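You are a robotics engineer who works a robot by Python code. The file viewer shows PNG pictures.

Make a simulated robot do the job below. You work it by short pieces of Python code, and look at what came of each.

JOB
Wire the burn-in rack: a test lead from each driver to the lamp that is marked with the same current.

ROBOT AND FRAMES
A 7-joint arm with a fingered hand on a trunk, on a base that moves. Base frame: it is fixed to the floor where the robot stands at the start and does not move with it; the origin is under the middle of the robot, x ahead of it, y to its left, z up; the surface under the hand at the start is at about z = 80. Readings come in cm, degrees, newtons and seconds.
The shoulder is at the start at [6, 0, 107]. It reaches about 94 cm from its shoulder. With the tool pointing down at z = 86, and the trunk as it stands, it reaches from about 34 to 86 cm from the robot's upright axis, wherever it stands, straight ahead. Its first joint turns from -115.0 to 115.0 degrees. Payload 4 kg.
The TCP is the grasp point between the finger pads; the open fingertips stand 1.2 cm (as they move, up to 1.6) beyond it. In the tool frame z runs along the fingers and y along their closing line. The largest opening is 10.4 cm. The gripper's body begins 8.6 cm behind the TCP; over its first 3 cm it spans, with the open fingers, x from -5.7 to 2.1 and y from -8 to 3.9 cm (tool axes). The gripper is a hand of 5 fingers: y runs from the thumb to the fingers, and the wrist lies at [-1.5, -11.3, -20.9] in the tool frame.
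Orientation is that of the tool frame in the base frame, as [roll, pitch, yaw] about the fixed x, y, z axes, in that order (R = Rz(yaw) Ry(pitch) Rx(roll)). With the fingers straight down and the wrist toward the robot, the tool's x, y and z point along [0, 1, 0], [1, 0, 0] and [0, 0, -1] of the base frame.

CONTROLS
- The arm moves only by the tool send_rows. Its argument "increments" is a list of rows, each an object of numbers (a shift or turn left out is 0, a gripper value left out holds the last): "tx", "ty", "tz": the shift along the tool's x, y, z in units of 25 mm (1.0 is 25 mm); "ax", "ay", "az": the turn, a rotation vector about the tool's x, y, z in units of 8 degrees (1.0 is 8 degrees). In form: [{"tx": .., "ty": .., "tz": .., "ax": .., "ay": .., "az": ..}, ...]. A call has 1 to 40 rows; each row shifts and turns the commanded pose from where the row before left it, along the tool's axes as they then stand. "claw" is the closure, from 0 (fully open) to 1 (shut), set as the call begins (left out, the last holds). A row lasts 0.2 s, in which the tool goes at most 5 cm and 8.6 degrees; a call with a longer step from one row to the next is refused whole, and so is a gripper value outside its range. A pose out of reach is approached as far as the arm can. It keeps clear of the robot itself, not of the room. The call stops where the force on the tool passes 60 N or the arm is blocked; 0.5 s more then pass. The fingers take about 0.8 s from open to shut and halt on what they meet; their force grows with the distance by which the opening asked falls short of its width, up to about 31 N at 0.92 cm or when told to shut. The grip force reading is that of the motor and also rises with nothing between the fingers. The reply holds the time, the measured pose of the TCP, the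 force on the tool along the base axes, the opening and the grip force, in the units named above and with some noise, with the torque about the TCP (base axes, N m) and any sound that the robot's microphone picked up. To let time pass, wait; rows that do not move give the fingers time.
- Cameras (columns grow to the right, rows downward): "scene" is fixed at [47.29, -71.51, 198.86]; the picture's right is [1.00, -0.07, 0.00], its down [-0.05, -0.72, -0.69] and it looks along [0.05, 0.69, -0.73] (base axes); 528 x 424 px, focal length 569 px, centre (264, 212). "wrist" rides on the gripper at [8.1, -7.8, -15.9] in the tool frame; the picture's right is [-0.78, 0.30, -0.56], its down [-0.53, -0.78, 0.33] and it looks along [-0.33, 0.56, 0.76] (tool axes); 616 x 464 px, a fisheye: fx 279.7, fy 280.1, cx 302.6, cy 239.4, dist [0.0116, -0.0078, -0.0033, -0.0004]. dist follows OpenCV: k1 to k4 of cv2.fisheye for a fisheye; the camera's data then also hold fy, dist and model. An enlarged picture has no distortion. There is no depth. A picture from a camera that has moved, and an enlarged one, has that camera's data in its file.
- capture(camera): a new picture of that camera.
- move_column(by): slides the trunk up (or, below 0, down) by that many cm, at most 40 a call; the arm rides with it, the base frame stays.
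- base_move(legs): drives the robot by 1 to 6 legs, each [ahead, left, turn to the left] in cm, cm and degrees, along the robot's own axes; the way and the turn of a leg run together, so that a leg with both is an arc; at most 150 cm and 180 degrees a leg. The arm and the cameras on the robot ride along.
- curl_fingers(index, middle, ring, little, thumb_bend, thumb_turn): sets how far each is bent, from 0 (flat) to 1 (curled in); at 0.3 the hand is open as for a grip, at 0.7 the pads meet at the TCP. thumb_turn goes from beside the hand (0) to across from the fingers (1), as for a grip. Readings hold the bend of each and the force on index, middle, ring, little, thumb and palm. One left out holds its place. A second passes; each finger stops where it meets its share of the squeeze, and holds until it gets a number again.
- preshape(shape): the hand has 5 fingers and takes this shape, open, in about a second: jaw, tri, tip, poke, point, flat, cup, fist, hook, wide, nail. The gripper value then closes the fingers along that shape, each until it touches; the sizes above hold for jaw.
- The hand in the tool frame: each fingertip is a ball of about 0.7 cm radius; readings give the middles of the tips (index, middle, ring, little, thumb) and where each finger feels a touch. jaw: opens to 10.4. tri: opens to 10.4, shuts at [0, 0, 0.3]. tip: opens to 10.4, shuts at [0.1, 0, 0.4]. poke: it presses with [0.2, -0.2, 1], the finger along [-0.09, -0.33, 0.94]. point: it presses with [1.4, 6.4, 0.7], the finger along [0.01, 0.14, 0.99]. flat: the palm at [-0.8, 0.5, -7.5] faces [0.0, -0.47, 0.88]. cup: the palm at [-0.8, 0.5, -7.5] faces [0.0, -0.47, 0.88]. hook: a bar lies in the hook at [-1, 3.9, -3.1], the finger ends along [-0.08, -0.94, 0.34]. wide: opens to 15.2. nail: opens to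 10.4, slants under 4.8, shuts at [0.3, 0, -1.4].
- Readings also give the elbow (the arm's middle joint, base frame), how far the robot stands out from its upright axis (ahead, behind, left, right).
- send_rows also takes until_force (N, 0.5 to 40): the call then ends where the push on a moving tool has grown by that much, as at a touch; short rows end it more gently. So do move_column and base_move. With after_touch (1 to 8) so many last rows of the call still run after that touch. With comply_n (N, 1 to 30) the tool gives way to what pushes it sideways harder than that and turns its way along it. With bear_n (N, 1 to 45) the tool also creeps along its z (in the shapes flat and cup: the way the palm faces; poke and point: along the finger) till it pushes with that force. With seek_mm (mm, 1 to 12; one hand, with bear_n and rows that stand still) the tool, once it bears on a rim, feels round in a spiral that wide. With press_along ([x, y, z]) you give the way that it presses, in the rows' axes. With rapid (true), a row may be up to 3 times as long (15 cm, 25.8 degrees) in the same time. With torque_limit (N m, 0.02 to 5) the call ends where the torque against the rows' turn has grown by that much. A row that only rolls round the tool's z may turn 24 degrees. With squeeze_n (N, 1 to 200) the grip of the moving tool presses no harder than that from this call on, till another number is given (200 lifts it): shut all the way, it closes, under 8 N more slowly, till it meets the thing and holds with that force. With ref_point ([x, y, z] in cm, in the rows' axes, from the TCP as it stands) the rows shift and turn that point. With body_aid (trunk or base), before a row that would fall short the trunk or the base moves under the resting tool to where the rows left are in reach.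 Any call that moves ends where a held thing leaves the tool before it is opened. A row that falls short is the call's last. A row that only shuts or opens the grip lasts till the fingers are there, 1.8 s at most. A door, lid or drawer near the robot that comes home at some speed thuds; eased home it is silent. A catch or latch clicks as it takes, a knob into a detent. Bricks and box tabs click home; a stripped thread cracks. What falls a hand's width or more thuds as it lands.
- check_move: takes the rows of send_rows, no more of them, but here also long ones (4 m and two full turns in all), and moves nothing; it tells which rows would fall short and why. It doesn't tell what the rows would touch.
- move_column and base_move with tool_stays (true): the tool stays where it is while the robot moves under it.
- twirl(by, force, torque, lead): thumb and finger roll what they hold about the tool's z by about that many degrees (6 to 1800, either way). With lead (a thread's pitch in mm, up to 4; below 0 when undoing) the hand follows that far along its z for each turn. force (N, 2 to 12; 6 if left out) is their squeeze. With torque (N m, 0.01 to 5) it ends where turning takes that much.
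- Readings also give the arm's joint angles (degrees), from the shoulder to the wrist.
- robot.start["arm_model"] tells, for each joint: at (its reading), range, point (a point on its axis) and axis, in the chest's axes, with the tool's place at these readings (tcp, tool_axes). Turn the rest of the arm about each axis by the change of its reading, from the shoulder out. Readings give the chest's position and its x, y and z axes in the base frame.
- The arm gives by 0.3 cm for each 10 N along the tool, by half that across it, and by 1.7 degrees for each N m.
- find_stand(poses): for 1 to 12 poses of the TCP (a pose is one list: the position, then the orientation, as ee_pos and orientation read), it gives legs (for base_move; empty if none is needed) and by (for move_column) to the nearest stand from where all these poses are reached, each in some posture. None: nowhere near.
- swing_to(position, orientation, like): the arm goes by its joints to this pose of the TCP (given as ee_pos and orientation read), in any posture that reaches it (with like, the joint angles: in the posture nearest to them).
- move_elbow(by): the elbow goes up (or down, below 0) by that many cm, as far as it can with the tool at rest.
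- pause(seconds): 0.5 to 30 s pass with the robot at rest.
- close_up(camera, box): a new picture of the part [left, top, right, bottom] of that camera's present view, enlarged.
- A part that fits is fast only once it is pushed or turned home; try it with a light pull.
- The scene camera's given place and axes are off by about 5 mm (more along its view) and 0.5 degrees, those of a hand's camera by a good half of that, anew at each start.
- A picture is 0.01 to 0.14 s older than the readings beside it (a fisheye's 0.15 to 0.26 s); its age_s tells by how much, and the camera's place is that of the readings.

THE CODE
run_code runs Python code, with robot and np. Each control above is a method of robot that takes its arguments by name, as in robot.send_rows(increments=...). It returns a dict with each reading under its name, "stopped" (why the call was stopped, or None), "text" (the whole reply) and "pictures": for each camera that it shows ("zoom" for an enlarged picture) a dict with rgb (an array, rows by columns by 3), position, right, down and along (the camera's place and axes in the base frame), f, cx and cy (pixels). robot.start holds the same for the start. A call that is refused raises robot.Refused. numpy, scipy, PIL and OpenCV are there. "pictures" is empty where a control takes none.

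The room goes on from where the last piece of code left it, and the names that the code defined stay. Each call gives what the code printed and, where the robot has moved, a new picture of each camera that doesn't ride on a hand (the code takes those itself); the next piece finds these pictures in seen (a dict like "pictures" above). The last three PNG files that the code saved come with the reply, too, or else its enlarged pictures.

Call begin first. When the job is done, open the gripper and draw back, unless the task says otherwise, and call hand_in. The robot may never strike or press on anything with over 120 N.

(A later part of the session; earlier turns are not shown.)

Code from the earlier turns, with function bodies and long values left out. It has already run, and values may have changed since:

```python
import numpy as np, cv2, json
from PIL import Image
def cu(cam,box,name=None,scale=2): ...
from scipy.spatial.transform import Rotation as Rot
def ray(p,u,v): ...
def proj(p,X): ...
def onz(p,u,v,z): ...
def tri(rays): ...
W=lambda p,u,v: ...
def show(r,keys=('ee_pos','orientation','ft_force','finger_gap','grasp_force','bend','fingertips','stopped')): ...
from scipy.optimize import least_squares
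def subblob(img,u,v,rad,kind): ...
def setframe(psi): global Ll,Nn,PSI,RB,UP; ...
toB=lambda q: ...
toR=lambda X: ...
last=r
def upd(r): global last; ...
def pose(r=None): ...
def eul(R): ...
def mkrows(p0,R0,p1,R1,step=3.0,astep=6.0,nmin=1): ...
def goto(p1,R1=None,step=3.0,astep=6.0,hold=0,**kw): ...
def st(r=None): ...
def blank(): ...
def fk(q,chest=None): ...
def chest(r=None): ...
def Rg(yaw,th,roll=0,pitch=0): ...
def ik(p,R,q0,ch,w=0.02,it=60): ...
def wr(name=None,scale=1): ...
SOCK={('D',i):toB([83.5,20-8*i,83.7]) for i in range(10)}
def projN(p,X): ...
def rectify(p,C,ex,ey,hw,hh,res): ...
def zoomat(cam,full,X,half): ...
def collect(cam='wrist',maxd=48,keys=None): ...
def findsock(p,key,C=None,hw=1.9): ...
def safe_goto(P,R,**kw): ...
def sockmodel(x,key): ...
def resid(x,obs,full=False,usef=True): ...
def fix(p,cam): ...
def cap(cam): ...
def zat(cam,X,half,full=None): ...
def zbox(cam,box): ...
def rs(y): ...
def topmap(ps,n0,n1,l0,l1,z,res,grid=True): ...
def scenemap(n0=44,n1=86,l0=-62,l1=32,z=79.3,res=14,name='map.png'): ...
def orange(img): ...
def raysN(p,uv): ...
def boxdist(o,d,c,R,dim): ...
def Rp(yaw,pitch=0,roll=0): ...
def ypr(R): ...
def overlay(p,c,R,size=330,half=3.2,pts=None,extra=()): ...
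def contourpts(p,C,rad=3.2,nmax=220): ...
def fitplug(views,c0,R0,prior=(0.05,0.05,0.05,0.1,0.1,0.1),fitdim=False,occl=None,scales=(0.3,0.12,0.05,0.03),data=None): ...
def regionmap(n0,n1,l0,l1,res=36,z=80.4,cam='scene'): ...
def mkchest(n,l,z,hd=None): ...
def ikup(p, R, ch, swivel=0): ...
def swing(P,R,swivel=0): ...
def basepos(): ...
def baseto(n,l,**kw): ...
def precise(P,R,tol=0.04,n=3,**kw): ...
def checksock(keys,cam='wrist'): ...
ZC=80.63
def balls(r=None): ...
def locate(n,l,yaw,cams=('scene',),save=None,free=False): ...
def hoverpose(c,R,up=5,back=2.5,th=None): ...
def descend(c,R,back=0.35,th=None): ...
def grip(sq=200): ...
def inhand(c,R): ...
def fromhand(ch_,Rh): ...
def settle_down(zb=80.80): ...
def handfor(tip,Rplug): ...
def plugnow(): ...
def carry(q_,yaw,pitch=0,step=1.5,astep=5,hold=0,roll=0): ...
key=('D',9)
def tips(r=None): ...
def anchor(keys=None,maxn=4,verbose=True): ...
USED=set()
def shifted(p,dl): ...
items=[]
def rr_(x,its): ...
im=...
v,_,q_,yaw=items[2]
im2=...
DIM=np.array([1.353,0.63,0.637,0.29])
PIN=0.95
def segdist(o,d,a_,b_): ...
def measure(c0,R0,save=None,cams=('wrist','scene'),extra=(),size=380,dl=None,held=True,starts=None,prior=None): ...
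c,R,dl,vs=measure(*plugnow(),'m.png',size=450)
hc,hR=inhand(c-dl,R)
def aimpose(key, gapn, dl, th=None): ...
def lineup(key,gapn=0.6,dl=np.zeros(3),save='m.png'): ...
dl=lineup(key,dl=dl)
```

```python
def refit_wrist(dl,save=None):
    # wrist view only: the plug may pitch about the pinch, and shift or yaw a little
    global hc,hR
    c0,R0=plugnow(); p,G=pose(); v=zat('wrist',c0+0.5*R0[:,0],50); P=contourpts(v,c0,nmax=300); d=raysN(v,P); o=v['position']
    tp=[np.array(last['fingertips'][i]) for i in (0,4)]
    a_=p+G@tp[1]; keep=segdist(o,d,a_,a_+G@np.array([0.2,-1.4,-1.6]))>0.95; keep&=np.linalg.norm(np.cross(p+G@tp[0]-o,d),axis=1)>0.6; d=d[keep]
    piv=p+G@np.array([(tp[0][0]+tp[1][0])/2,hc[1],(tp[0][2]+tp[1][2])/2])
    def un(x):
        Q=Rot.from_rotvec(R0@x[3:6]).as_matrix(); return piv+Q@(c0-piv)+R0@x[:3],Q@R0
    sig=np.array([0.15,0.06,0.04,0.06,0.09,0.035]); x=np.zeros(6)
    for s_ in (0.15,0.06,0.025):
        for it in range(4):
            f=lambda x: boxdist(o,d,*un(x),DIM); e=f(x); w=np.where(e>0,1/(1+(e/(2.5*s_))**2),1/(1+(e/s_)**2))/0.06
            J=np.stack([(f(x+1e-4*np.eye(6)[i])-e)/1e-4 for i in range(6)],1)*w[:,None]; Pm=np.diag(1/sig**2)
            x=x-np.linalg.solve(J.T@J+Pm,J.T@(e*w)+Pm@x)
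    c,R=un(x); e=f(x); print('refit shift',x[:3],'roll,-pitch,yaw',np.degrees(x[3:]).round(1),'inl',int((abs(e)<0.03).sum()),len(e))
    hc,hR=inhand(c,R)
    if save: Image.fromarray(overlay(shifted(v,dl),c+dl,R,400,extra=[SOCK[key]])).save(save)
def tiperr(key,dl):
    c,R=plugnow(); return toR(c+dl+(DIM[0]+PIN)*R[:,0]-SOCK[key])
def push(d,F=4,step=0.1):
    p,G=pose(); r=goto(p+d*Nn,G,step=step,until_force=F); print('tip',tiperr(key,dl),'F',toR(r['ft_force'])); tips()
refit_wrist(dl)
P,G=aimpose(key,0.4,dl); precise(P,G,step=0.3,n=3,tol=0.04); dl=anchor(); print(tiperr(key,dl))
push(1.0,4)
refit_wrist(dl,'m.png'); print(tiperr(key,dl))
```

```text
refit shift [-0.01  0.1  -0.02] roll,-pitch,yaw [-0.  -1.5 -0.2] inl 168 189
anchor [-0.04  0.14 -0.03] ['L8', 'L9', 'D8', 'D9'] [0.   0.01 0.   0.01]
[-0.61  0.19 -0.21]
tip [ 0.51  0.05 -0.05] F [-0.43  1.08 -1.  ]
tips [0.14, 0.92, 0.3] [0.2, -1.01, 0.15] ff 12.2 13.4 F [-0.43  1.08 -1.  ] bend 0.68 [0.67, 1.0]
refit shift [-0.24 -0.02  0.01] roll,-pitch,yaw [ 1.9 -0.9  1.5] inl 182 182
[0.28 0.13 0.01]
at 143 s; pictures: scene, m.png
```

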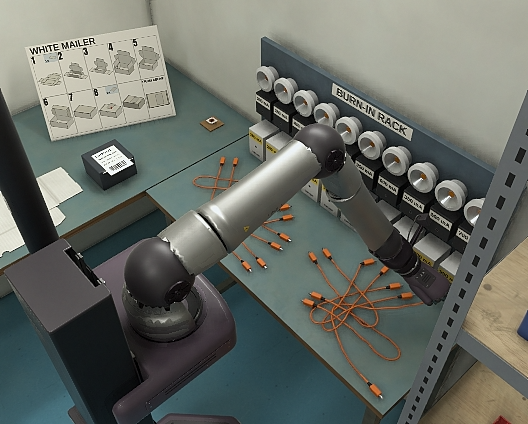

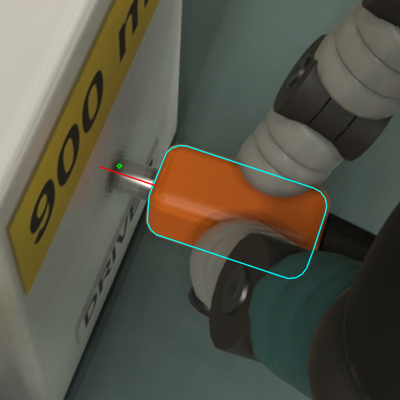

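```python
for k in range(2):
    push(0.5,6); refit_wrist(dl,'m.png'); print(tiperr(key,dl))
    if last.get('stopped'): break
```

```text
tip [ 0.45  0.2  -0.09] F [-5.56  0.47  1.4 ]
tips [0.14, 0.92, 0.3] [0.13, -0.75, 0.05] ff 28.2 29.7 F [-5.56  0.47  1.4 ] bend 0.69 [0.67, 1.0]
refit shift [-0.23 -0.15  0.04] roll,-pitch,yaw [-1.6 -1.8  0.5] inl 163 163
[0.24 0.04 0.03]
STOPPED: stopped in row 6: the force on the tool changed by as much as was asked; the commanded pose now lies on the row's line, as far along as the tool got
tip [ 0.29 -0.07  0.15] F [-4.8   0.14  0.9 ]
tips [0.14, 0.92, 0.3] [-0.01, -0.76, 0.06] ff 28.0 29.7 F [-4.8   0.14  0.9 ] bend 0.69 [0.67, 1.0]
refit shift [ 0.08 -0.02  0.04] roll,-pitch,yaw [1.3 1.1 4.3] inl 169 194
[0.34 0.11 0.15]
at 147 s; pictures: scene, m.png
```

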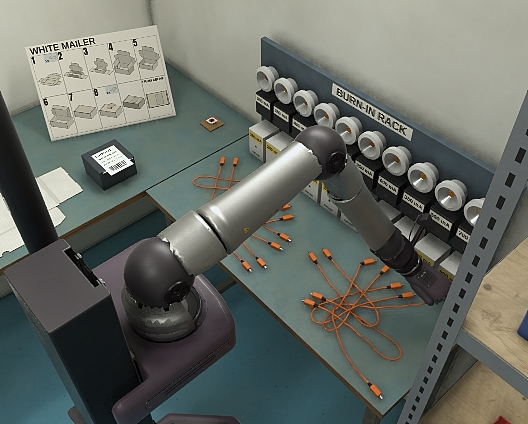

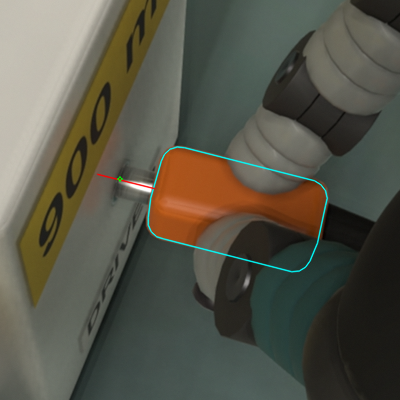

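```python
print(last['text'])
def mouth(key,name='m.png',half=18,size=700):
    v=zat('wrist',SOCK[key]-0.5*Nn,half); im=Image.fromarray(v['rgb']).resize((size,size),Image.LANCZOS); im.save(name); return v
v=mouth(key)
```

```text
t: 146.6
ee_pos: [95.38, 7.13, 85.0]
orientation: [-179.9, -28.7, 38.3]
ft_force: [-3.9, -2.8, 0.9]
wrist_torque: [-0.02, 0.02, 0.01]
finger_gap: 0.65
grasp_force: 31.3
shape: tip
bend: [0.69, 1.0, 1.0, 1.0, 0.67, 1.0]
finger forces: [28.0, 0.0, 0.0, 0.0, 29.7, 0.0]
fingertips: [[0.14, 0.92, 0.3], [-0.89, -0.19, -5.92], [-2.56, -0.36, -6.69], [-3.7, -0.51, -7.04], [-0.01, -0.76, 0.06]]
touch: [[0.1, 0.89, 0.35], -, -, -, [0.16, -0.4, 0.17]]
joint angles: [4.2, 77.2, -11.4, 73.9, 88.6, -23.9, 0.9]
elbow: [62.02, 5.04, 132.72]
joints allow a turn about the tool's z of: [280.0, -360.0]
trunk travel left (down, up): [-83.0, 16.0]
robot x, y, heading: [28.88, -17.77, 38.2]
stands out: [69.0, 27.6, 27.6, 27.6]
chest position: [28.82, -17.63, 124.96]
chest axes: [[0.7864, 0.6177, -0.0015], [-0.6177, 0.7864, -0.0004], [0.0009, 0.0013, 1.0]]
stopped in row 6: the force on the tool changed by as much as was asked; the commanded pose now lies on the row's line, as far along as the tool got
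at 147 s; pictures: m.png
```

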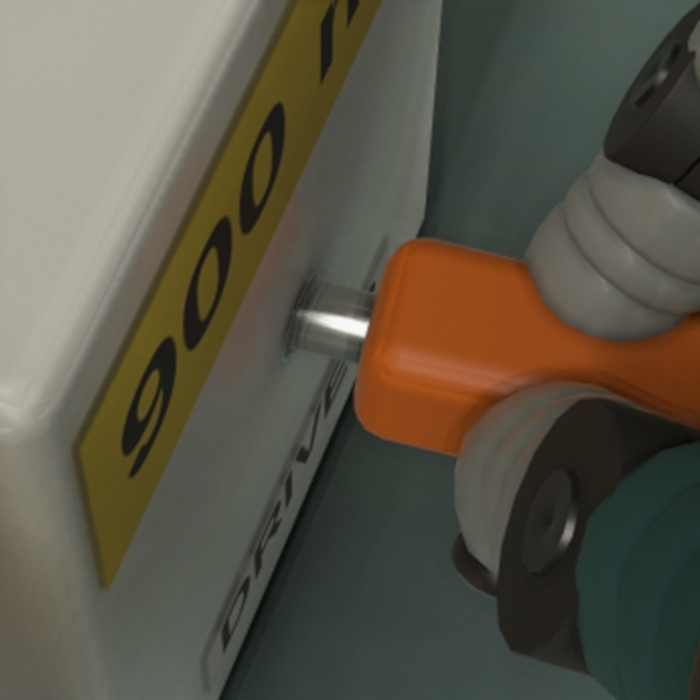

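```python
def bear(F,n=8,**kw):
    p,G=pose(); r=upd(robot.send_rows(increments=[{}]*n,bear_n=F,press_along=[float(x) for x in G.T@Nn],**kw))
    print('moved',toR(pose()[0]-p),'F',toR(r['ft_force'])); tips(); print([l for l in r['text'].split('\n')[21:]])
bear(12); refit_wrist(dl); print(tiperr(key,dl)); v=mouth(key,size=500)
```

```text
moved [0.06 0.   0.  ] F [-12.51   1.24   2.3 ]
tips [0.14, 0.92, 0.3] [-0.01, -0.76, 0.06] ff 27.7 30.6 F [-10.17   1.21   1.73] bend 0.69 [0.67, 1.0]
[]
refit shift [-0.05 -0.04  0.04] roll,-pitch,yaw [-0.5 -1.1  1. ] inl 167 195
[0.36 0.1  0.23]
at 149 s; pictures: scene, m.png
```

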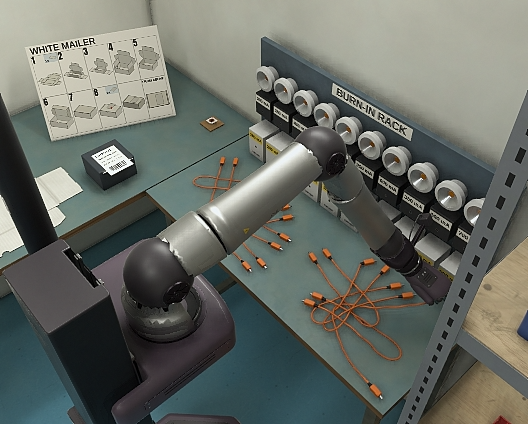

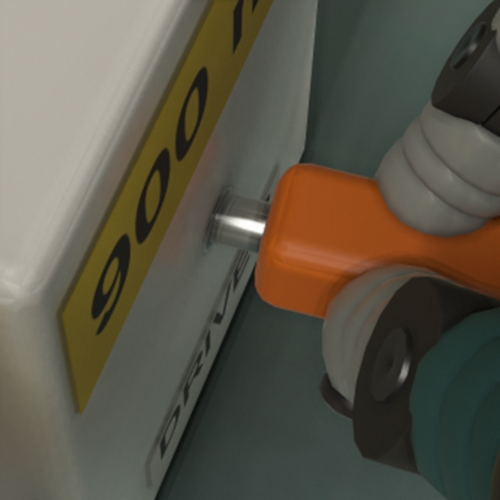

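```python
def fit_inhole(key,dl,depth0=0.35,save=None):
    global hc,hR
    c0,R0=plugnow(); p,G=pose(); v=shifted(zat('wrist',c0+0.5*R0[:,0],50),dl); p=p+dl; P=contourpts(v,c0+dl,nmax=300); d=raysN(v,P); o=v['position']
    tp=[np.array(last['fingertips'][i]) for i in (0,4)]
    a_=p+G@tp[1]; keep=segdist(o,d,a_,a_+G@np.array([0.2,-1.4,-1.6]))>1.0; keep&=np.linalg.norm(np.cross(p+G@tp[0]-o,d),axis=1)>0.9; d=d[keep]
    def un(x):
        R=Rp(x[1],x[2],x[3]); return SOCK[key]+x[4]*Ll+x[5]*UP+(x[0]-DIM[0]-PIN)*R[:,0],R
    x=np.r_[depth0,ypr(R0),0,0]; xp=np.r_[depth0,0,0,ypr(R0)[2],0,0]; sig=np.array([1,15,15,15,0.03,0.03])
    for s_ in (0.2,0.08,0.03,0.02):
        for it in range(5):
            f=lambda x: boxdist(o,d,*un(x),DIM); e=f(x); w=np.where(e>0,1/(1+(e/(2.5*s_))**2),1/(1+(e/s_)**2))/0.05
            J=np.stack([(f(x+1e-4*np.eye(6)[i])-e)/1e-4 for i in range(6)],1)*w[:,None]; Pm=np.diag(1/sig**2)
            x=x-np.linalg.solve(J.T@J+Pm,J.T@(e*w)+Pm@(x-xp))
    c,R=un(x); e=f(x); print('depth %.2f'%x[0],'ypr',x[1:4].round(1),'off',x[4:],'inl',int((abs(e)<0.025).sum()),len(e),'balls in plug',[R.T@(b+dl-c) for b in balls()])
    hc,hR=inhand(c-dl,R)
    if save: Image.fromarray(overlay(v,c,R,450,extra=[SOCK[key]])).save(save)
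    return x
dl=anchor(); x=fit_inhole(key,dl,save='m.png')
```

```text
anchor [ 0.01  0.11 -0.08] ['L8', 'L9'] [0. 0.]
depth 0.41 ypr [ 6.3 -0.1  7.4] off [-0.02  0.03] inl 134 156 balls in plug [array([-0.17, -0.48,  0.62]), array([-0.26,  1.22,  0.54])]
at 149 s; pictures: m.png
```

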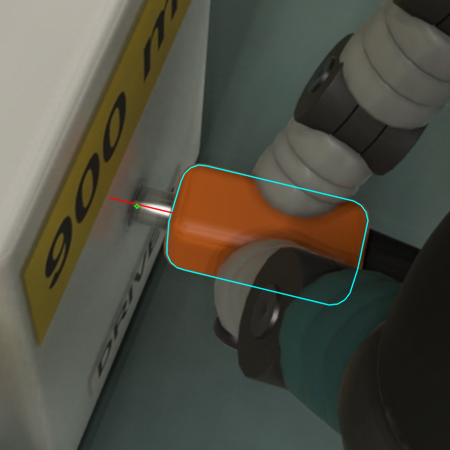

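```python
def turn_about_tip(dyaw,dpitch,F=10,n=6,hold=4):
    p,G=pose(); c,R=plugnow(); tip=c+(DIM[0]+PIN-0.2)*R[:,0]
    Q=Rot.from_rotvec(np.radians(dyaw)*UP-np.radians(dpitch)*Ll).as_matrix()
    rows=mkrows(p,G,tip+Q@(p-tip),Q@G,nmin=n)+[{}]*hold
    r=upd(robot.send_rows(increments=rows,bear_n=F,press_along=[float(x) for x in G.T@Nn]))
    print('moved',toR(pose()[0]-p),'F',toR(r['ft_force'])); tips()
turn_about_tip(-6,0,10); dl=anchor(); x=fit_inhole(key,dl,save='m.png')
```

```text
moved [ 0.11  0.34 -0.08] F [-10.85   3.25   1.8 ]
tips [0.14, 0.92, 0.3] [0.12, -0.83, 0.18] ff 27.8 30.7 F [-9.64  1.68  1.42] bend 0.69 [0.67, 1.0]
anchor [-0.06  0.06  0.09] ['L8', 'L9'] [0.01 0.01]
depth 0.56 ypr [-0.3 -0.3  8. ] off [0.01 0.02] inl 138 159 balls in plug [array([-0.3 , -0.45,  0.72]), array([-0.23,  1.3 ,  0.57])]
at 151 s; pictures: scene, m.png
```

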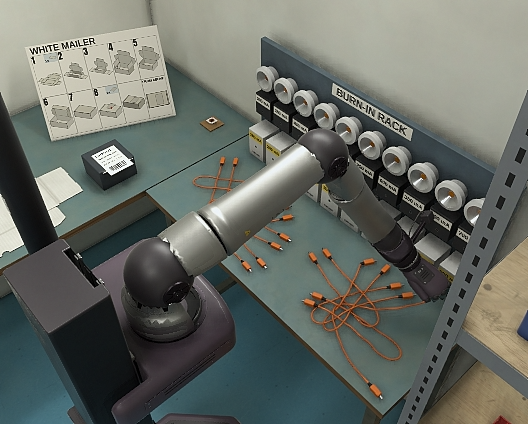

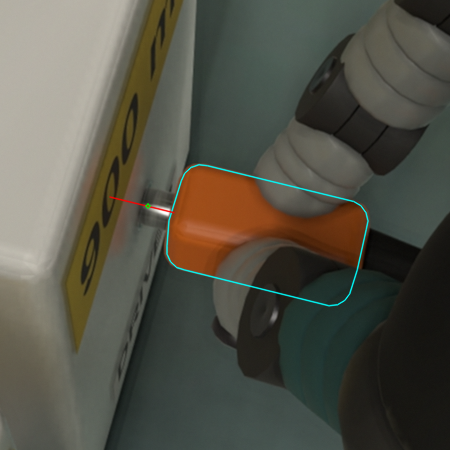

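```python
bear(16,n=12); dl=anchor(); x=fit_inhole(key,dl,depth0=0.7,save='m.png'); print(last['text'][-300:])
```

```text
>> heard: snap
moved [0.4  0.05 0.24] F [-15.57   3.83   3.1 ]
tips [0.14, 0.92, 0.3] [0.12, -0.83, 0.18] ff 27.6 31.3 F [-13.11   3.44   3.06] bend 0.69 [0.67, 1.0]
['heard: snap']
anchor [ 0.05  0.02 -0.  ] ['L8', 'L9'] [0. 0.]
depth 0.97 ypr [-0.6 -1.   9.5] off [0.02 0.01] inl 140 156 balls in plug [array([-0.21, -0.42,  0.87]), array([-0.14,  1.32,  0.68])]
the tool's z of: [270.0, -340.0]
trunk travel left (down, up): [-83.0, 16.0]
robot x, y, heading: [28.87, -17.78, 38.2]
stands out: [69.8, 27.6, 27.6, 27.6]
chest position: [28.66, -17.64, 125.07]
chest axes: [[0.7866, 0.6175, -0.0001], [-0.6175, 0.7866, -0.0008], [-0.0004, 0.0007, 1.0]]
heard: snap
at 154 s; pictures: scene, m.png
```

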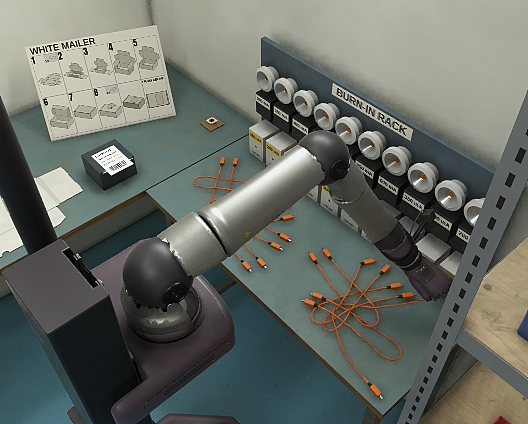

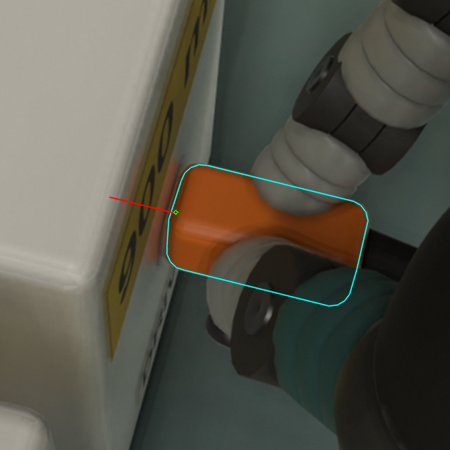

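```python
def unload(Fn=0.0):
    for k in range(4):
        r=upd(robot.send_rows(increments=[{}]*3)); F=toR(r['mean force'])-[Fn,0,0]
        if np.linalg.norm(F)<1.3: break
        p,G=pose(); d=toB(F*np.array([0.03,0.025,0.025])); t=G.T@d/2.5
        upd(robot.send_rows(increments=[dict(tx=float(t[0])/2,ty=float(t[1])/2,tz=float(t[2])/2)]*2))
    print('unloaded F',toR(r['mean force']))
def release(key,pull=True):
    unload(1.8 if pull else 0); x=fit_inhole(key,anchor(verbose=False),depth0=0.95)
    if pull: unload(0)
    upd(robot.send_rows(increments=[{}]*4,claw=0.74))
    p,G=pose(); goto(p-0.8*Nn+2.5*UP,G,step=0.8); goto(p-4*Nn+6*UP,G,step=1.5,hold=2)
    USED.add(key)
release(key)
def seated(key,save='m.png',cams=('wrist','scene')):
    c0=SOCK[key]-DIM[0]*Nn; c,R,dl,vs=measure(c0,Rp(0),save,held=False,starts=((0,0),),prior=(0.2,0.2,0.2,0.1,0.1,0.1),cams=cams,size=300); print('seat',key,toR(c-c0))
seated(key)
```

```text
unloaded F [ 0.92  1.34 -0.93]
depth 0.95 ypr [-5.4 -1.6  9.9] off [ 0.03 -0.  ] inl 147 161 balls in plug [array([-0.53, -0.44,  0.77]), array([-0.36,  1.33,  0.73])]
unloaded F [-0.1  -1.68  0.83]
anchor [0.05 0.11 0.02] ['L8', 'L9', 'D8'] [0.01 0.   0.01]
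plug [ 81.08 -51.99  84.18] ypr [-3.36  4.47 -4.13] [(271, 300), (0, 0)] score 253 in hand [ 0.32 -0.14  8.18] pitch in hand 24.5 yaw 1.8
seat ('D', 9) [-0.07  0.2   0.05]
at 172 s; pictures: scene, m.png
```

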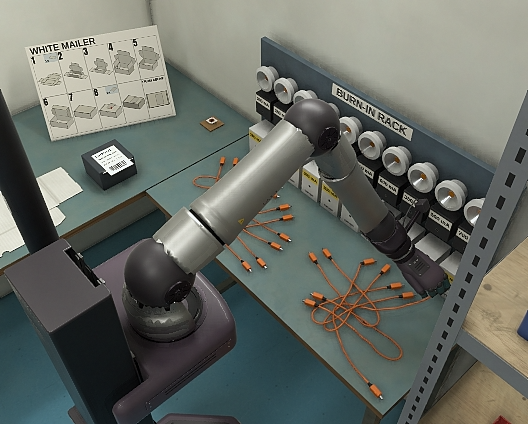

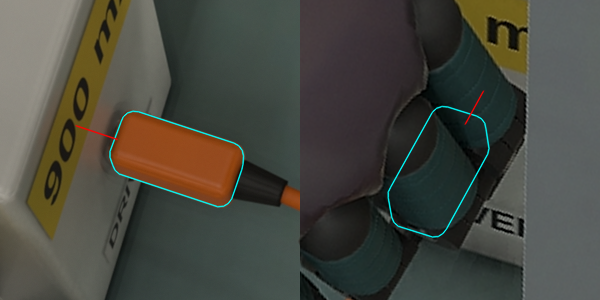

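```python
def park(q_=(66,-14,108)):
    p,G=pose(); r_=toR(p)
    if r_[2]<100 or r_[0]>76: safe_goto(toB([min(r_[0],72),r_[1],max(r_[2],102)]),G)
    safe_goto(toB(q_),Rg(0,35),hold=2); st()
park()
Image.fromarray(regionmap(45,85,-63,-17,res=20,z=80.6)).save('m.png')
```

```text
nlz [ 65.91 -13.68 108.25] F [0.06 0.37 0.19] gap 2.86 q [-32.2, 40.8, 9.2, 99.9, 115.7, -65.4, 5.0] base [28.88, -17.78, 38.2] chestz 124.9
at 177 s; pictures: scene, m.png
```

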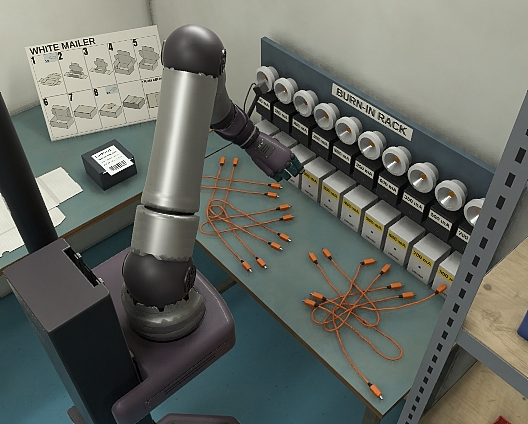

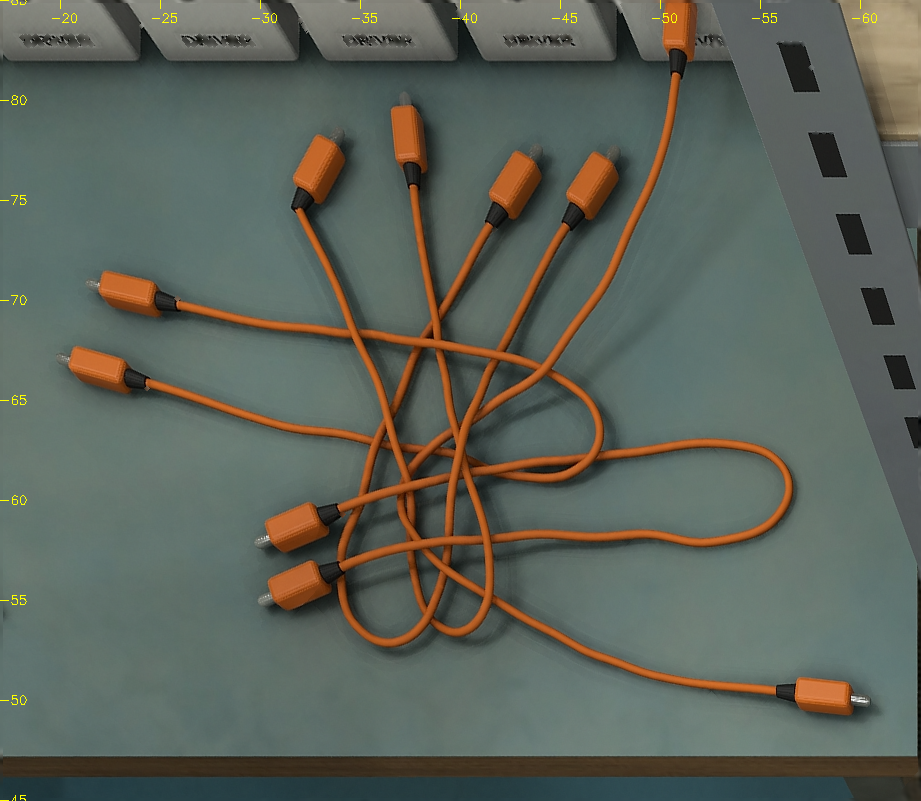

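```python
ROLL=1.5; PINCH=np.array([0.15,0.25,0.35]); TH=35
def approach(n,l,yaw,via=None,scene=True):
    c,R=(locate(n,l,yaw) if scene else (toB([n,l,ZC]),Rp(yaw)))
    P,G=hoverpose(c,R,up=5,back=3.0)
    if abs(last['finger_gap']-2.5)>0.5: upd(robot.send_rows(increments=[{}]*3,claw=0.75))
    p,_=pose(); hi=P.copy(); hi[2]=max(P[2]+6,min(p[2],100)); hi-=Nn*max(0,toR(hi)[0]-72)
    if via is not None:
        if safe_goto(toB(via[0]),Rg(via[1],TH,ROLL)) is None: return None
    if safe_goto(hi,G) is None: return None
    if safe_goto(P,G,step=1.5,hold=3) is None: return None
    st()
    return locate(*toR(c)[:2],ypr(R)[0],cams=('wrist',),save='m.png')
def grab(c,R,back=0.45,sq=200):
    global hc,hR
    P,G=hoverpose(c,R,up=2.0,back=back); precise(P,G,n=2,step=1)
    P2,_=hoverpose(c,R,up=0.7,back=back); goto(P2,G,step=0.4,until_force=3.5)
    for k in range(4):
        ff=last['finger forces']
        if max(ff)>1.0: break
        p,_=pose(); goto(np.r_[P2[:2],p[2]-0.3],G,step=0.1,until_force=3.0)
    print('balls',[toR(b) for b in balls()],'ff',last['finger forces'],last.get('touch'))
    ff=last['finger forces']
    if max(ff[1:4])>0.8 or min(b[2] for b in balls())>81.35: print('NOT DOWN'); return False
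    grip(sq); p,G=pose(); hc,hR=inhand(c,R)
    goto(p+[0,0,2.5],G,step=0.6,hold=2); tips()
    refit_wrist(np.zeros(3)); c,R=plugnow(); Image.fromarray(overlay(zat('wrist',c,50),c,R,330)).save('m2.png')
    return True
key=('D',8)
c,R=approach(75.8,-42.8,-33); ok=grab(c,R)
```

```text
plug [ 75.75 -42.77  80.63] [-32.06   0.01  -0.  ] [(196, 220)]
nlz [ 72.96 -41.04  85.7 ] F [ 0.03 -0.2  -0.32] gap 2.86 q [-9.3, 75.8, -3.6, 77.5, 117.0, -51.5, 15.6] base [28.88, -17.78, 38.2] chestz 124.97
plug [ 75.87 -42.65  80.63] [-31.84   0.    -0.01] [(192, 220)]
STOPPED: stopped in row 3: the force on the tool changed by as much as was asked; the commanded pose now lies on the row's line, as far along as the tool got
balls [array([ 74.43, -44.11,  80.94]), array([ 76.55, -40.45,  81.12])] ff [1.4, 0.0, 0.0, 0.0, 0.0, 0.0] [[-0.49, 2.19, 1.11], None, None, None, None]
gap 0.79 ff [28.5, 0.0, 0.0, 0.0, 28.5, 0.0] tips [0.08, 0.96, 0.39] [0.04, -1.23, 0.23] [[0.14, 0.51, 0.3], None, None, None, [0.01, -0.8, 0.18]] F [-0.42 -0.06  0.5 ]
tips [0.08, 0.96, 0.39] [0.04, -1.23, 0.23] ff 28.4 28.4 F [-0.66  0.06 -0.47] bend 0.69 [0.65, 1.0]
refit shift [ 0.1   0.16 -0.03] roll,-pitch,yaw [1.  1.2 3.7] inl 158 190
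at 192 s; pictures: scene, m.png, m2.png
```

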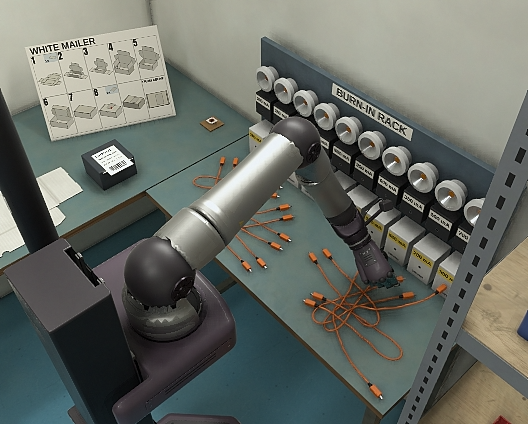

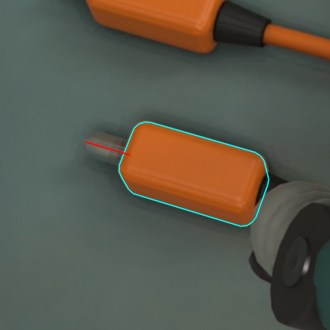

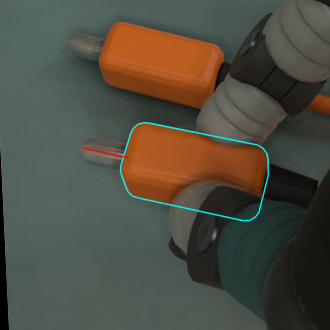

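```python
ROLL=0
def present(key,yaw=-30,th=45,dn=-6.0,dz=1.4,dl_=0,step=1.2,save='m.png',F=5):
    global hc,hR,dl
    P=SOCK[key]+toB([dn,dl_,dz]); r=safe_goto(P,Rg(yaw,th),step=step,astep=4,hold=4,until_force=F)
    if r is None or r.get('stopped'): st(); return False
    tips(); refit_wrist(np.zeros(3))
    c,R,dl,vs=measure(*plugnow(),save,size=330); hc,hR=inhand(c-dl,R); return True
def nudge(d,n=2,hold=2,**kw):
    p,G=pose(); t=G.T@np.array(d)/2.5/n
    return upd(robot.send_rows(increments=[dict(tx=float(t[0]),ty=float(t[1]),tz=float(t[2]))]*n+[{}]*hold,**kw))
def lineup(key,save='m2.png'):
    global dl
    P,G=aimpose(key,1.8,dl); r=safe_goto(P,G,step=0.8,astep=4,hold=2)
    if r is None: return False
    P,G=aimpose(key,0.9,dl); goto(P,G,step=0.3,hold=3); dl=anchor(verbose=False); refit_wrist(dl)
    P,G=aimpose(key,0.55,dl); goto(P,G,step=0.2,hold=3)
    for k in range(4):
        dl=anchor(verbose=(k==0)); e=tiperr(key,dl); print('tip err',e,ypr(plugnow()[1]))
        if np.hypot(e[1],e[2])<0.09 or k==3: break
        nudge(toB([min(0,-0.3-e[0]),-0.7*e[1],-0.7*e[2]]),hold=3)
    c,R=plugnow(); c=c+dl; v=shifted(zat('wrist',c+1.5*R[:,0],50),dl)
    if save: Image.fromarray(overlay(v,c,R,330,extra=[SOCK[key]])).save(save)
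    return np.hypot(e[1],e[2])<0.16
ok=present(key) and lineup(key); print(ok)
```

```text
tips [0.07, 0.93, 0.35] [0.04, -1.23, 0.23] ff 27.5 27.6 F [-0.41 -0.04 -0.18] bend 0.69 [0.65, 1.0]
refit shift [-0.06 -0.09  0.02] roll,-pitch,yaw [-1.8 -2.6 -0. ] inl 107 227
anchor [0.02 0.23 0.01] ['L8', 'L9', 'D7', 'D8'] [0.02 0.   0.01 0.02]
plug [ 77.35 -44.44  84.73] ypr [-25.18   9.96  -1.73] [(126, 245), (192, 207)] score 140 in hand [0.1  0.21 1.21] pitch in hand 35.0 yaw 4.4
refit shift [ 0.09 -0.06  0.04] roll,-pitch,yaw [  0.7 -12.6  -5.3] inl 78 181
anchor [-0.1   0.08  0.02] ['L7', 'L8', 'L9'] [0.01 0.02 0.02]
tip err [-0.51  0.05  0.27] [0.07 0.16 0.47]
tip err [-0.38  0.11  0.04] [0.01 0.16 0.56]
tip err [-0.34 -0.18 -0.06] [0.01 0.16 0.56]
STOPPED: stopped in row 5: the held thing left the tool; the commanded pose is now the measured one
  >> stopped in row 5: the held thing left the tool; the commanded pose is now the measured one
tip err [-0.49  0.17 -0.07] [0.01 0.16 0.56]
False
at 204 s; pictures: scene, m.png, m2.png
```

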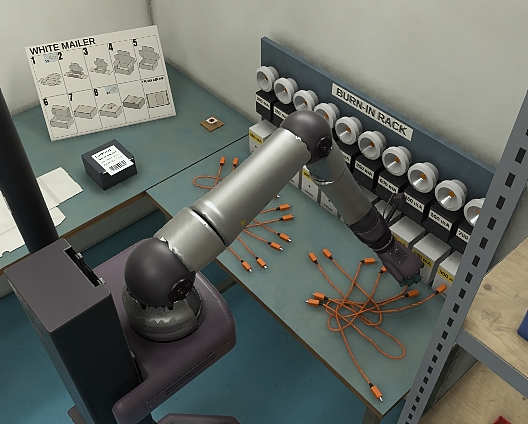

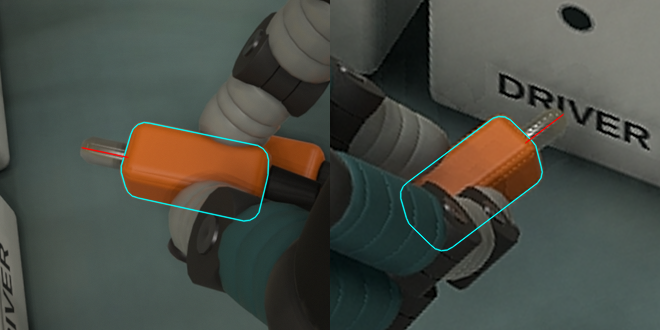

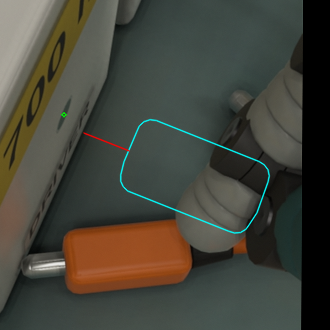

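```python
p,G=pose(); goto(p-3*Nn+5*UP,G,claw=0.75); park()
Image.fromarray(regionmap(45,85,-63,-17,res=18,z=80.6)).save('m.png')
```

```text
nlz [ 66.1  -14.2  108.25] F [0.06 0.54 0.38] gap 2.76 q [-33.4, 40.5, 6.9, 100.5, 116.0, -63.7, 5.2] base [28.88, -17.78, 38.2] chestz 124.93
at 209 s; pictures: scene, m.png
```

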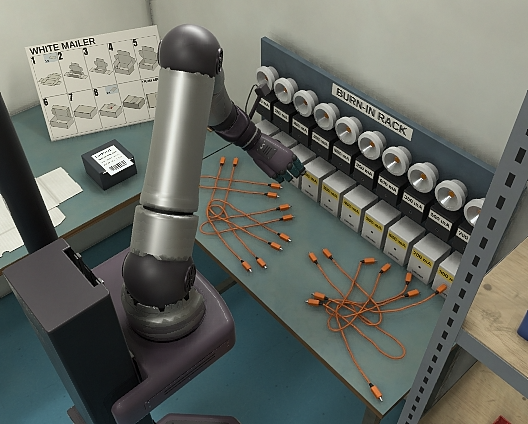

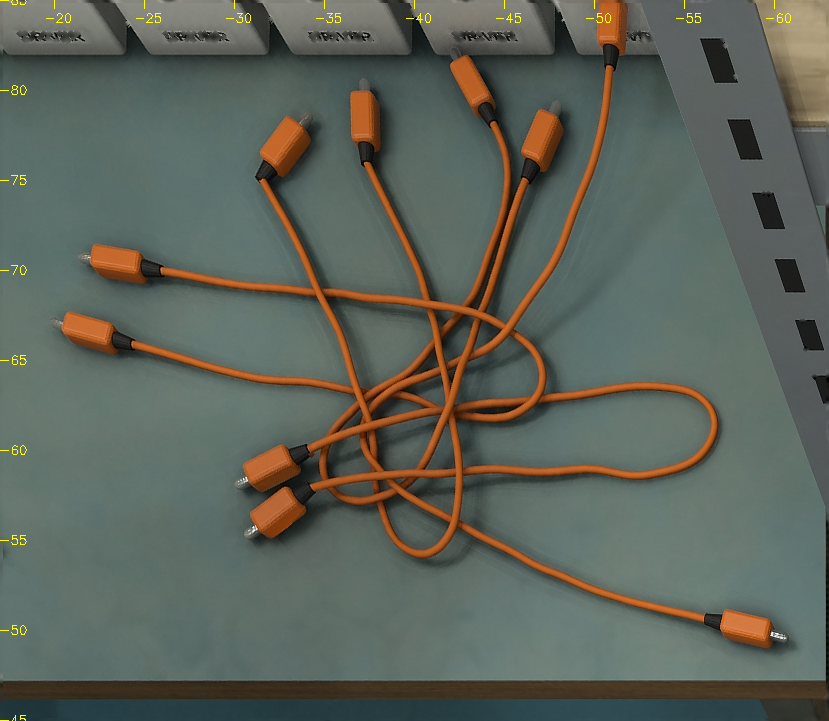

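```python
def robust(e,s_): return 1/(1+(e/s_)**2)
def heldpts(v,c0,R0,dl,gate=0.5,rt=0.95,ri=0.7):
    p,G=pose(); p=p+dl; P=contourpts(v,c0,nmax=420); d=raysN(v,P); o=v['position']
    if not len(d): return d
    tp=[np.array(last['fingertips'][i]) for i in (0,4)]; keep=np.abs(boxdist(o,d,c0,R0,DIM))<gate
    near,far=(1,0) if v['cam']=='wrist' else (0,1); offs=([0.1,1.2,-1.4],[0.2,-1.4,-1.6])
    a_=p+G@(tp[near]+[0,0.2,0]); keep&=segdist(o,d,a_,a_+G@np.array(offs[near]))>rt
    keep&=np.linalg.norm(np.cross(p+G@(tp[far]+[0,0.2,0])-o,d),axis=1)>ri
    return d[keep]
def gn(f,x,sig,xp=None,scales=(0.2,0.08,0.04,0.02),s0=0.05):
    xp=np.zeros(len(x)) if xp is None else xp; I=np.eye(len(x)); Pm=np.diag(1/np.array(sig)**2)
    for s_ in scales:
        for it in range(4):
            e=f(x); w=robust(e,s_)/s0; J=np.stack([(f(x+1e-4*I[i])-e)/1e-4 for i in range(len(x))],1)*w[:,None]
            x=x-np.linalg.solve(J.T@J+Pm,J.T@(e*w)+Pm@(x-xp))
    e=f(x); return x,e,np.exp(-e**2/2/0.02**2).sum()
def handinfo():
    tp=(np.array(last['fingertips'][0])+np.array(last['fingertips'][4]))/2; q=hR.T@(tp-hc)
    return 'pinch in plug %s pitch %.1f yaw %.1f'%(q.round(2),np.degrees(np.arctan2(hR[2,0],hR[0,0])),np.degrees(np.arcsin(-hR[1,0])))
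def refit_wrist(dl=None,save=None,sig=(0.2,0.08,0.06,0.06,0.09,0.05)):
    global hc,hR
    c0,R0=plugnow(); p,G=pose(); v=zat('wrist',c0+0.5*R0[:,0],50); o=v['position']; d=heldpts(v,c0,R0,np.zeros(3),gate=0.6)
    if len(d)<40: print('refit: plug not seen',len(d)); return 0
    piv=c0-0.45*R0[:,0]+0.4*R0[:,2]
    def un(x):
        Q=Rot.from_rotvec(R0@x[3:6]).as_matrix(); return piv+Q@(c0-piv)+R0@x[:3],Q@R0
    f=lambda x: boxdist(o,d,*un(x),DIM)
    x,e,sc=max((gn(f,np.array(x0_,float),sig,scales=ss) for x0_,ss in (([0]*6,(0.2,0.08,0.04,0.02)),([0]*6,(0.06,0.03,0.02)),([0,0.15,0,0,0,0],(0.1,0.04,0.02)),([0,-0.15,0,0,0,0],(0.1,0.04,0.02)))),key=lambda t:t[2])
    c,R=un(x); print('refit',x[:3],np.degrees(x[3:]).round(1),'inl',int((abs(e)<0.03).sum()),len(e))
    hc,hR=inhand(c,R)
    if save: Image.fromarray(overlay(v,c,R,300)).save(save)
    return (abs(e)<0.03).mean()
def measure_held(save=None,dl_=None,size=300):
    global hc,hR,dl
    dl=anchor(verbose=False) if dl_ is None else dl_
    c0,R0=plugnow(); c0=c0+dl; vw=shifted(zat('wrist',c0+0.5*R0[:,0],50),dl); vs=zat('scene',c0+0.5*R0[:,0],44)
    D=[(v['position'],heldpts(v,c0,R0,dl,gate=g)) for v,g in ((vw,0.3),(vs,0.7))]; D=[x for x in D if len(x[1])]
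    def un(x): return c0+R0@x[:3],R0@Rot.from_rotvec(x[3:6]).as_matrix()
    f=lambda x: np.concatenate([boxdist(o,d,*un(x),DIM) for o,d in D])
    x,e,sc=max((gn(f,np.array([0,0,dz,0,dp,0.]),(0.5,0.5,0.5,0.08,0.4,0.3),scales=(0.15,0.07,0.035,0.02)) for dz,dp in ((0,0),(0,0.15),(0,-0.15),(-0.25,0),(0.25,0))),key=lambda t:t[2])
    c,R=un(x); inl=[(int((abs(boxdist(o,d,c,R,DIM))<0.03).sum()),len(d)) for o,d in D]; hc,hR=inhand(c-dl,R)
    print('measure',inl,handinfo(),'dl',toR(dl))
    if save: Image.fromarray(np.hstack([overlay(v,c,R,size) for v in (vw,vs)])).save(save)
    return inl
def hoverpose(c,R,up=5,back=2.5,th=None,gy=None):
    yaw=ypr(R)[0]; G=Rg(yaw if gy is None else gy,th or TH,ROLL); f=Rp(yaw)[:,0]
    return c-back*f+[0,0,up]-G@PINCH,G
def approach(n,l,yaw,via=None,scene=True,gy=None,up=5,back=3.0):
    c,R=(locate(n,l,yaw) if scene else (toB([n,l,ZC]),Rp(yaw)))
    P,G=hoverpose(c,R,up=up,back=back,gy=gy)
    if abs(last['finger_gap']-2.5)>0.5: upd(robot.send_rows(increments=[{}]*3,claw=0.75))
    p,_=pose(); hi=P.copy(); hi[2]=max(P[2]+6,min(p[2],100)); hi-=Nn*max(0,toR(hi)[0]-72)
    if via is not None:
        if safe_goto(toB(via[0]),Rg(via[1],TH,ROLL)) is None: return None
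    if safe_goto(hi,G) is None: return None
    if safe_goto(P,G,step=1.5,hold=3) is None: return None
    st()
    return locate(*toR(c)[:2],ypr(R)[0],cams=('wrist',),save='m.png')
def grab(c,R,back=0.45,sq=11,gy=None,lift=1.5,side=0):
    global hc,hR
    c_=c+side*R[:,1]
    P,G=hoverpose(c_,R,up=2.0,back=back,gy=gy); goto(P,G,step=1,until_force=4); 
    if last.get('stopped'): st(); return False
    goto(P,G,hold=2)
    P2,_=hoverpose(c_,R,up=0.7,back=back,gy=gy); goto(P2,G,step=0.4,until_force=3.5)
    for k in range(4):
        ff=last['finger forces']
        if max(ff)>1.2: break
        p,_=pose(); goto(np.r_[P2[:2],p[2]-0.3],G,step=0.1,until_force=3.0)
    print('balls',[toR(b) for b in balls()],'ff',last['finger forces'])
    ff=last['finger forces']
    if max(ff[1:4])>0.8 or min(b[2] for b in balls())>81.3: print('NOT DOWN',last.get('touch')); return False
    grip(sq); p,G=pose(); hc,hR=inhand(c,R)
    if gy is not None: hR=G.T@Rp(gy); hc=PINCH+hR@np.array([back,0,-0.45])
    nudge([0,0,lift],n=3); tips()
    q=refit_wrist(save='m2.png',sig=(0.4,0.3,0.05,0.05,0.05,0.25)); print(handinfo())
    return q>0.5
c,R=approach(80.1,-43.2,30,gy=15); ok=grab(c,R,gy=17); print(ok)
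```

```text
plug [ 80.2  -43.26  80.63] [28.22 -0.   -0.02] [(191, 220)]
nlz [ 77.42 -44.49  85.92] F [ 0.16 -0.16  0.15] gap 2.76 q [3.7, 72.2, -5.5, 90.6, 41.3, -32.2, 40.0] base [28.88, -17.78, 38.2] chestz 124.94
plug [ 80.47 -43.16  80.63] [28.7   0.   -0.01] [(202, 220)]
balls [array([ 80.42, -45.06,  80.88]), array([ 79.13, -41.24,  80.97])] ff [0.1, 0.0, 0.0, 0.0, 1.5, 0.0]
gap 0.96 ff [7.2, 0.0, 0.0, 0.0, 8.9, 0.0] tips [0.07, 0.97, 0.43] [0.07, -1.31, 0.32] [[0.1, 0.63, 0.24], None, None, None, [0.11, -0.92, 0.45]] F [-0.29 -1.04  1.8 ]
tips [0.15, 1.06, 0.43] [0.07, -1.31, 0.32] ff 4.8 5.1 F [-0.2   0.09 -0.45] bend 0.66 [0.66, 1.0]
refit [ 0.01  0.23 -0.02] [-0.8  0.6  8.5] inl 207 247
pinch in plug [-0.45  0.15  0.43] pitch 35.6 yaw 8.4
True
at 223 s; pictures: scene, m.png, m2.png
```

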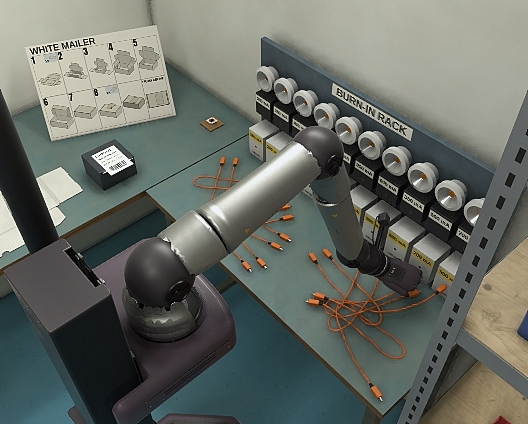

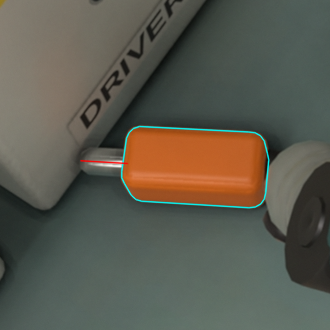

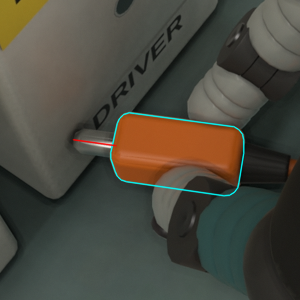

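```python
nudge(toB([-2,0,0.5]),n=3); grip(13)
def present(key,yaw=-30,th=45,dn=-6.0,dz=1.4,dl_=0,step=1.2,save='m.png',F=5):
    P=SOCK[key]+toB([dn,dl_,dz]); r=safe_goto(P,Rg(yaw,th),step=step,astep=4,hold=4,until_force=F)
    if r is None or r.get('stopped'): st(); return False
    tips(); q=refit_wrist(); inl=measure_held(save)
    return q>0.5 and len(inl)==2 and inl[1][0]>0.6*inl[1][1] and inl[1][0]>50
def safe_goto(P,R,**kw):
    p0,R0=pose(); rows=mkrows(p0,R0,np.array(P,float),R,3,6)
    c=robot.check_move(increments=rows[:40])
    if 'every row is in reach' not in c['text']:
        print('NOT REACHABLE',c['text'][:400]); return None
    return goto(P,R,**kw)
print(present(key))
for k in range(2): upd(robot.pause(seconds=3)); tips(); measure_held()
```

```text
gap 0.88 ff [5.3, 0.1, 0.0, 0.0, 5.2, 0.1] tips [0.19, 0.98, 0.3] [0.07, -1.31, 0.32] [[0.02, 0.61, 0.4], None, None, None, [0.05, -0.8, 0.31]] F [-0.38 -0.34  0.3 ]
tips [0.19, 0.98, 0.3] [0.07, -1.31, 0.32] ff 5.4 5.2 F [ 0.13 -0.23 -0.08] bend 0.67 [0.66, 1.0]
refit [ 0.08  0.08 -0.03] [ 0.3 -4.4 -1. ] inl 271 271
measure [(264, 270), (235, 250)] pinch in plug [-0.59  0.2   0.69] pitch 33.5 yaw 6.2 dl [ 0.03  0.12 -0.04]
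True
tips [0.19, 0.98, 0.3] [0.06, -1.28, 0.16] ff 5.3 5.3 F [ 0.24 -0.12 -0.08] bend 0.67 [0.65, 1.0]
measure [(260, 271), (242, 257)] pinch in plug [-0.64  0.19  0.73] pitch 33.2 yaw 6.2 dl [ 0.02  0.12 -0.04]
tips [0.19, 0.98, 0.3] [0.16, -1.32, 0.4] ff 5.2 5.2 F [-0.05 -0.14  0.  ] bend 0.67 [0.65, 1.0]
measure [(258, 269), (228, 244)] pinch in plug [-0.55  0.19  0.66] pitch 32.9 yaw 5.1 dl [ 0.02  0.12 -0.04]
at 235 s; pictures: scene, m.png
```

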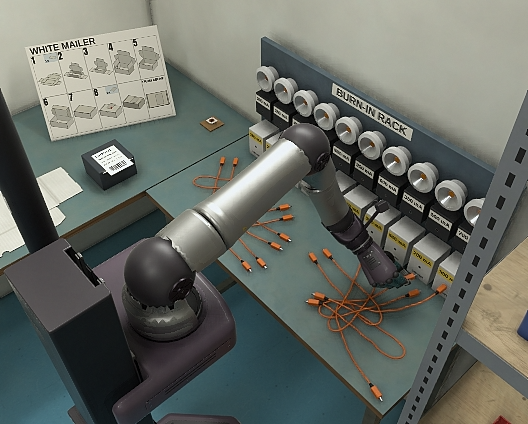

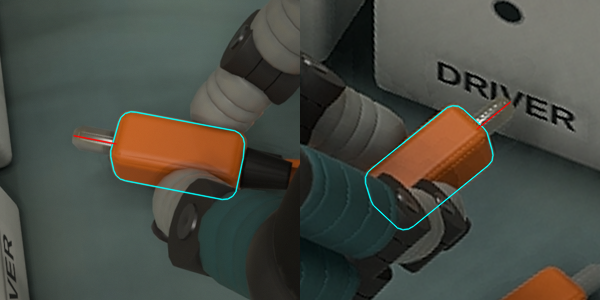

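```python
def lineup(key,save='m2.png'):
    global dl
    P,G=aimpose(key,1.8,dl); r=safe_goto(P,G,step=0.8,astep=4,hold=1)
    if r is None: return False
    P,G=aimpose(key,0.7,dl); goto(P,G,step=0.3,hold=3); q=refit_wrist(sig=(0.1,0.06,0.04,0.05,0.05,0.03))
    if q<0.5: return False
    for k in range(4):
        dl=anchor(verbose=False); e=tiperr(key,dl); print('tip err',e,ypr(plugnow()[1]))
        if np.hypot(e[1],e[2])<0.1 or k==3: break
        r=nudge(toB([min(0,-0.3-e[0]),-0.6*e[1],-0.6*e[2]]),hold=3)
        if r.get('stopped'): return False
    c,R=plugnow(); c=c+dl; v=shifted(zat('wrist',c+1.5*R[:,0],50),dl)
    if save: Image.fromarray(overlay(v,c,R,300,extra=[SOCK[key]])).save(save)
    return np.hypot(e[1],e[2])<0.18
def fit_inhole(key,dl,depth0=0.35,save=None):
    global hc,hR
    c0,R0=plugnow(); v=shifted(zat('wrist',c0+0.5*R0[:,0],50),dl); d=heldpts(v,c0+dl,R0,dl,gate=0.7,rt=1.0,ri=0.85); o=v['position']
    def un(x):
        R=Rp(x[1],x[2],x[3]); return SOCK[key]+x[4]*Ll+x[5]*UP+(x[0]-DIM[0]-PIN)*R[:,0],R
    f=lambda x: boxdist(o,d,*un(x),DIM); y=ypr(R0)
    x,e,sc=max((gn(f,np.r_[d0,y,0,0],(1,10,8,6,0.03,0.03),xp=np.r_[d0,0,0,y[2],0,0]) for d0 in (0.0,0.45,0.95)),key=lambda t:t[2])
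    c,R=un(x); print('depth %.2f'%x[0],'ypr',x[1:4].round(1),'off',x[4:],'inl',int((abs(e)<0.025).sum()),len(e))
    hc,hR=inhand(c-dl,R)
    if save: Image.fromarray(overlay(v,c,R,300,extra=[SOCK[key]])).save(save)
    return x
def enter(key,save='m3.png'):
    global dl
    e=tiperr(key,dl); r=nudge((0.75-e[0])*Nn,n=10,hold=0,until_force=4.5); print('F',toR(r['ft_force'])); tips()
    refit_wrist(); dl=anchor(verbose=False); print('free fit tip',tiperr(key,dl)); return fit_inhole(key,dl,save=save)
grip(28); present(key,save=None); ok=lineup(key); print(ok)
if ok: x=enter(key)
```

```text
gap 0.84 ff [11.3, 0.0, 0.1, 0.0, 11.2, 0.1] tips [0.19, 0.98, 0.3] [0.16, -1.32, 0.4] [[0.08, 0.57, 0.34], None, None, None, [0.19, -0.76, 0.4]] F [-0.3 -0.4  0.5]
tips [0.19, 0.98, 0.3] [0.16, -1.32, 0.4] ff 11.3 11.2 F [ 0.18 -0.26  0.05] bend 0.67 [0.66, 1.0]
refit [-0.01 -0.09  0.02] [-1.3 -2.5  0.7] inl 254 256
measure [(246, 257), (264, 279)] pinch in plug [-0.56  0.36  0.8 ] pitch 31.9 yaw 5.3 dl [ 0.08  0.15 -0.05]
refit [-0.09 -0.04  0.02] [ 0.1  0.3 -0.8] inl 221 248
tip err [-0.73  0.08  0.07] [-0.51 -0.45  2.2 ]
tip err [-0.75 -0.19 -0.15] [-0.51 -0.45  2.2 ]
tip err [-0.93 -0.17  0.15] [-0.51 -0.45  2.2 ]
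tip err [-0.8   0.06  0.03] [-0.51 -0.45  2.2 ]
True
STOPPED: stopped in row 10: the force on the tool changed by as much as was asked; the commanded pose now lies on the row's line, as far along as the tool got
F [-0.17 -0.88 -0.2 ]
tips [0.09, 0.95, 0.4] [0.02, -1.14, 0.27] ff 22.0 21.9 F [-0.17 -0.88 -0.2 ] bend 0.68 [0.66, 1.0]
refit [ 0.11  0.15 -0.03] [ 0.9  0.4 -0.4] inl 233 260
free fit tip [ 0.36  0.02 -0.01]
depth 0.36 ypr [-1.6 -1.3  3.2] off [ 0.01 -0.  ] inl 210 229
at 246 s; pictures: scene, m2.png, m3.png
```

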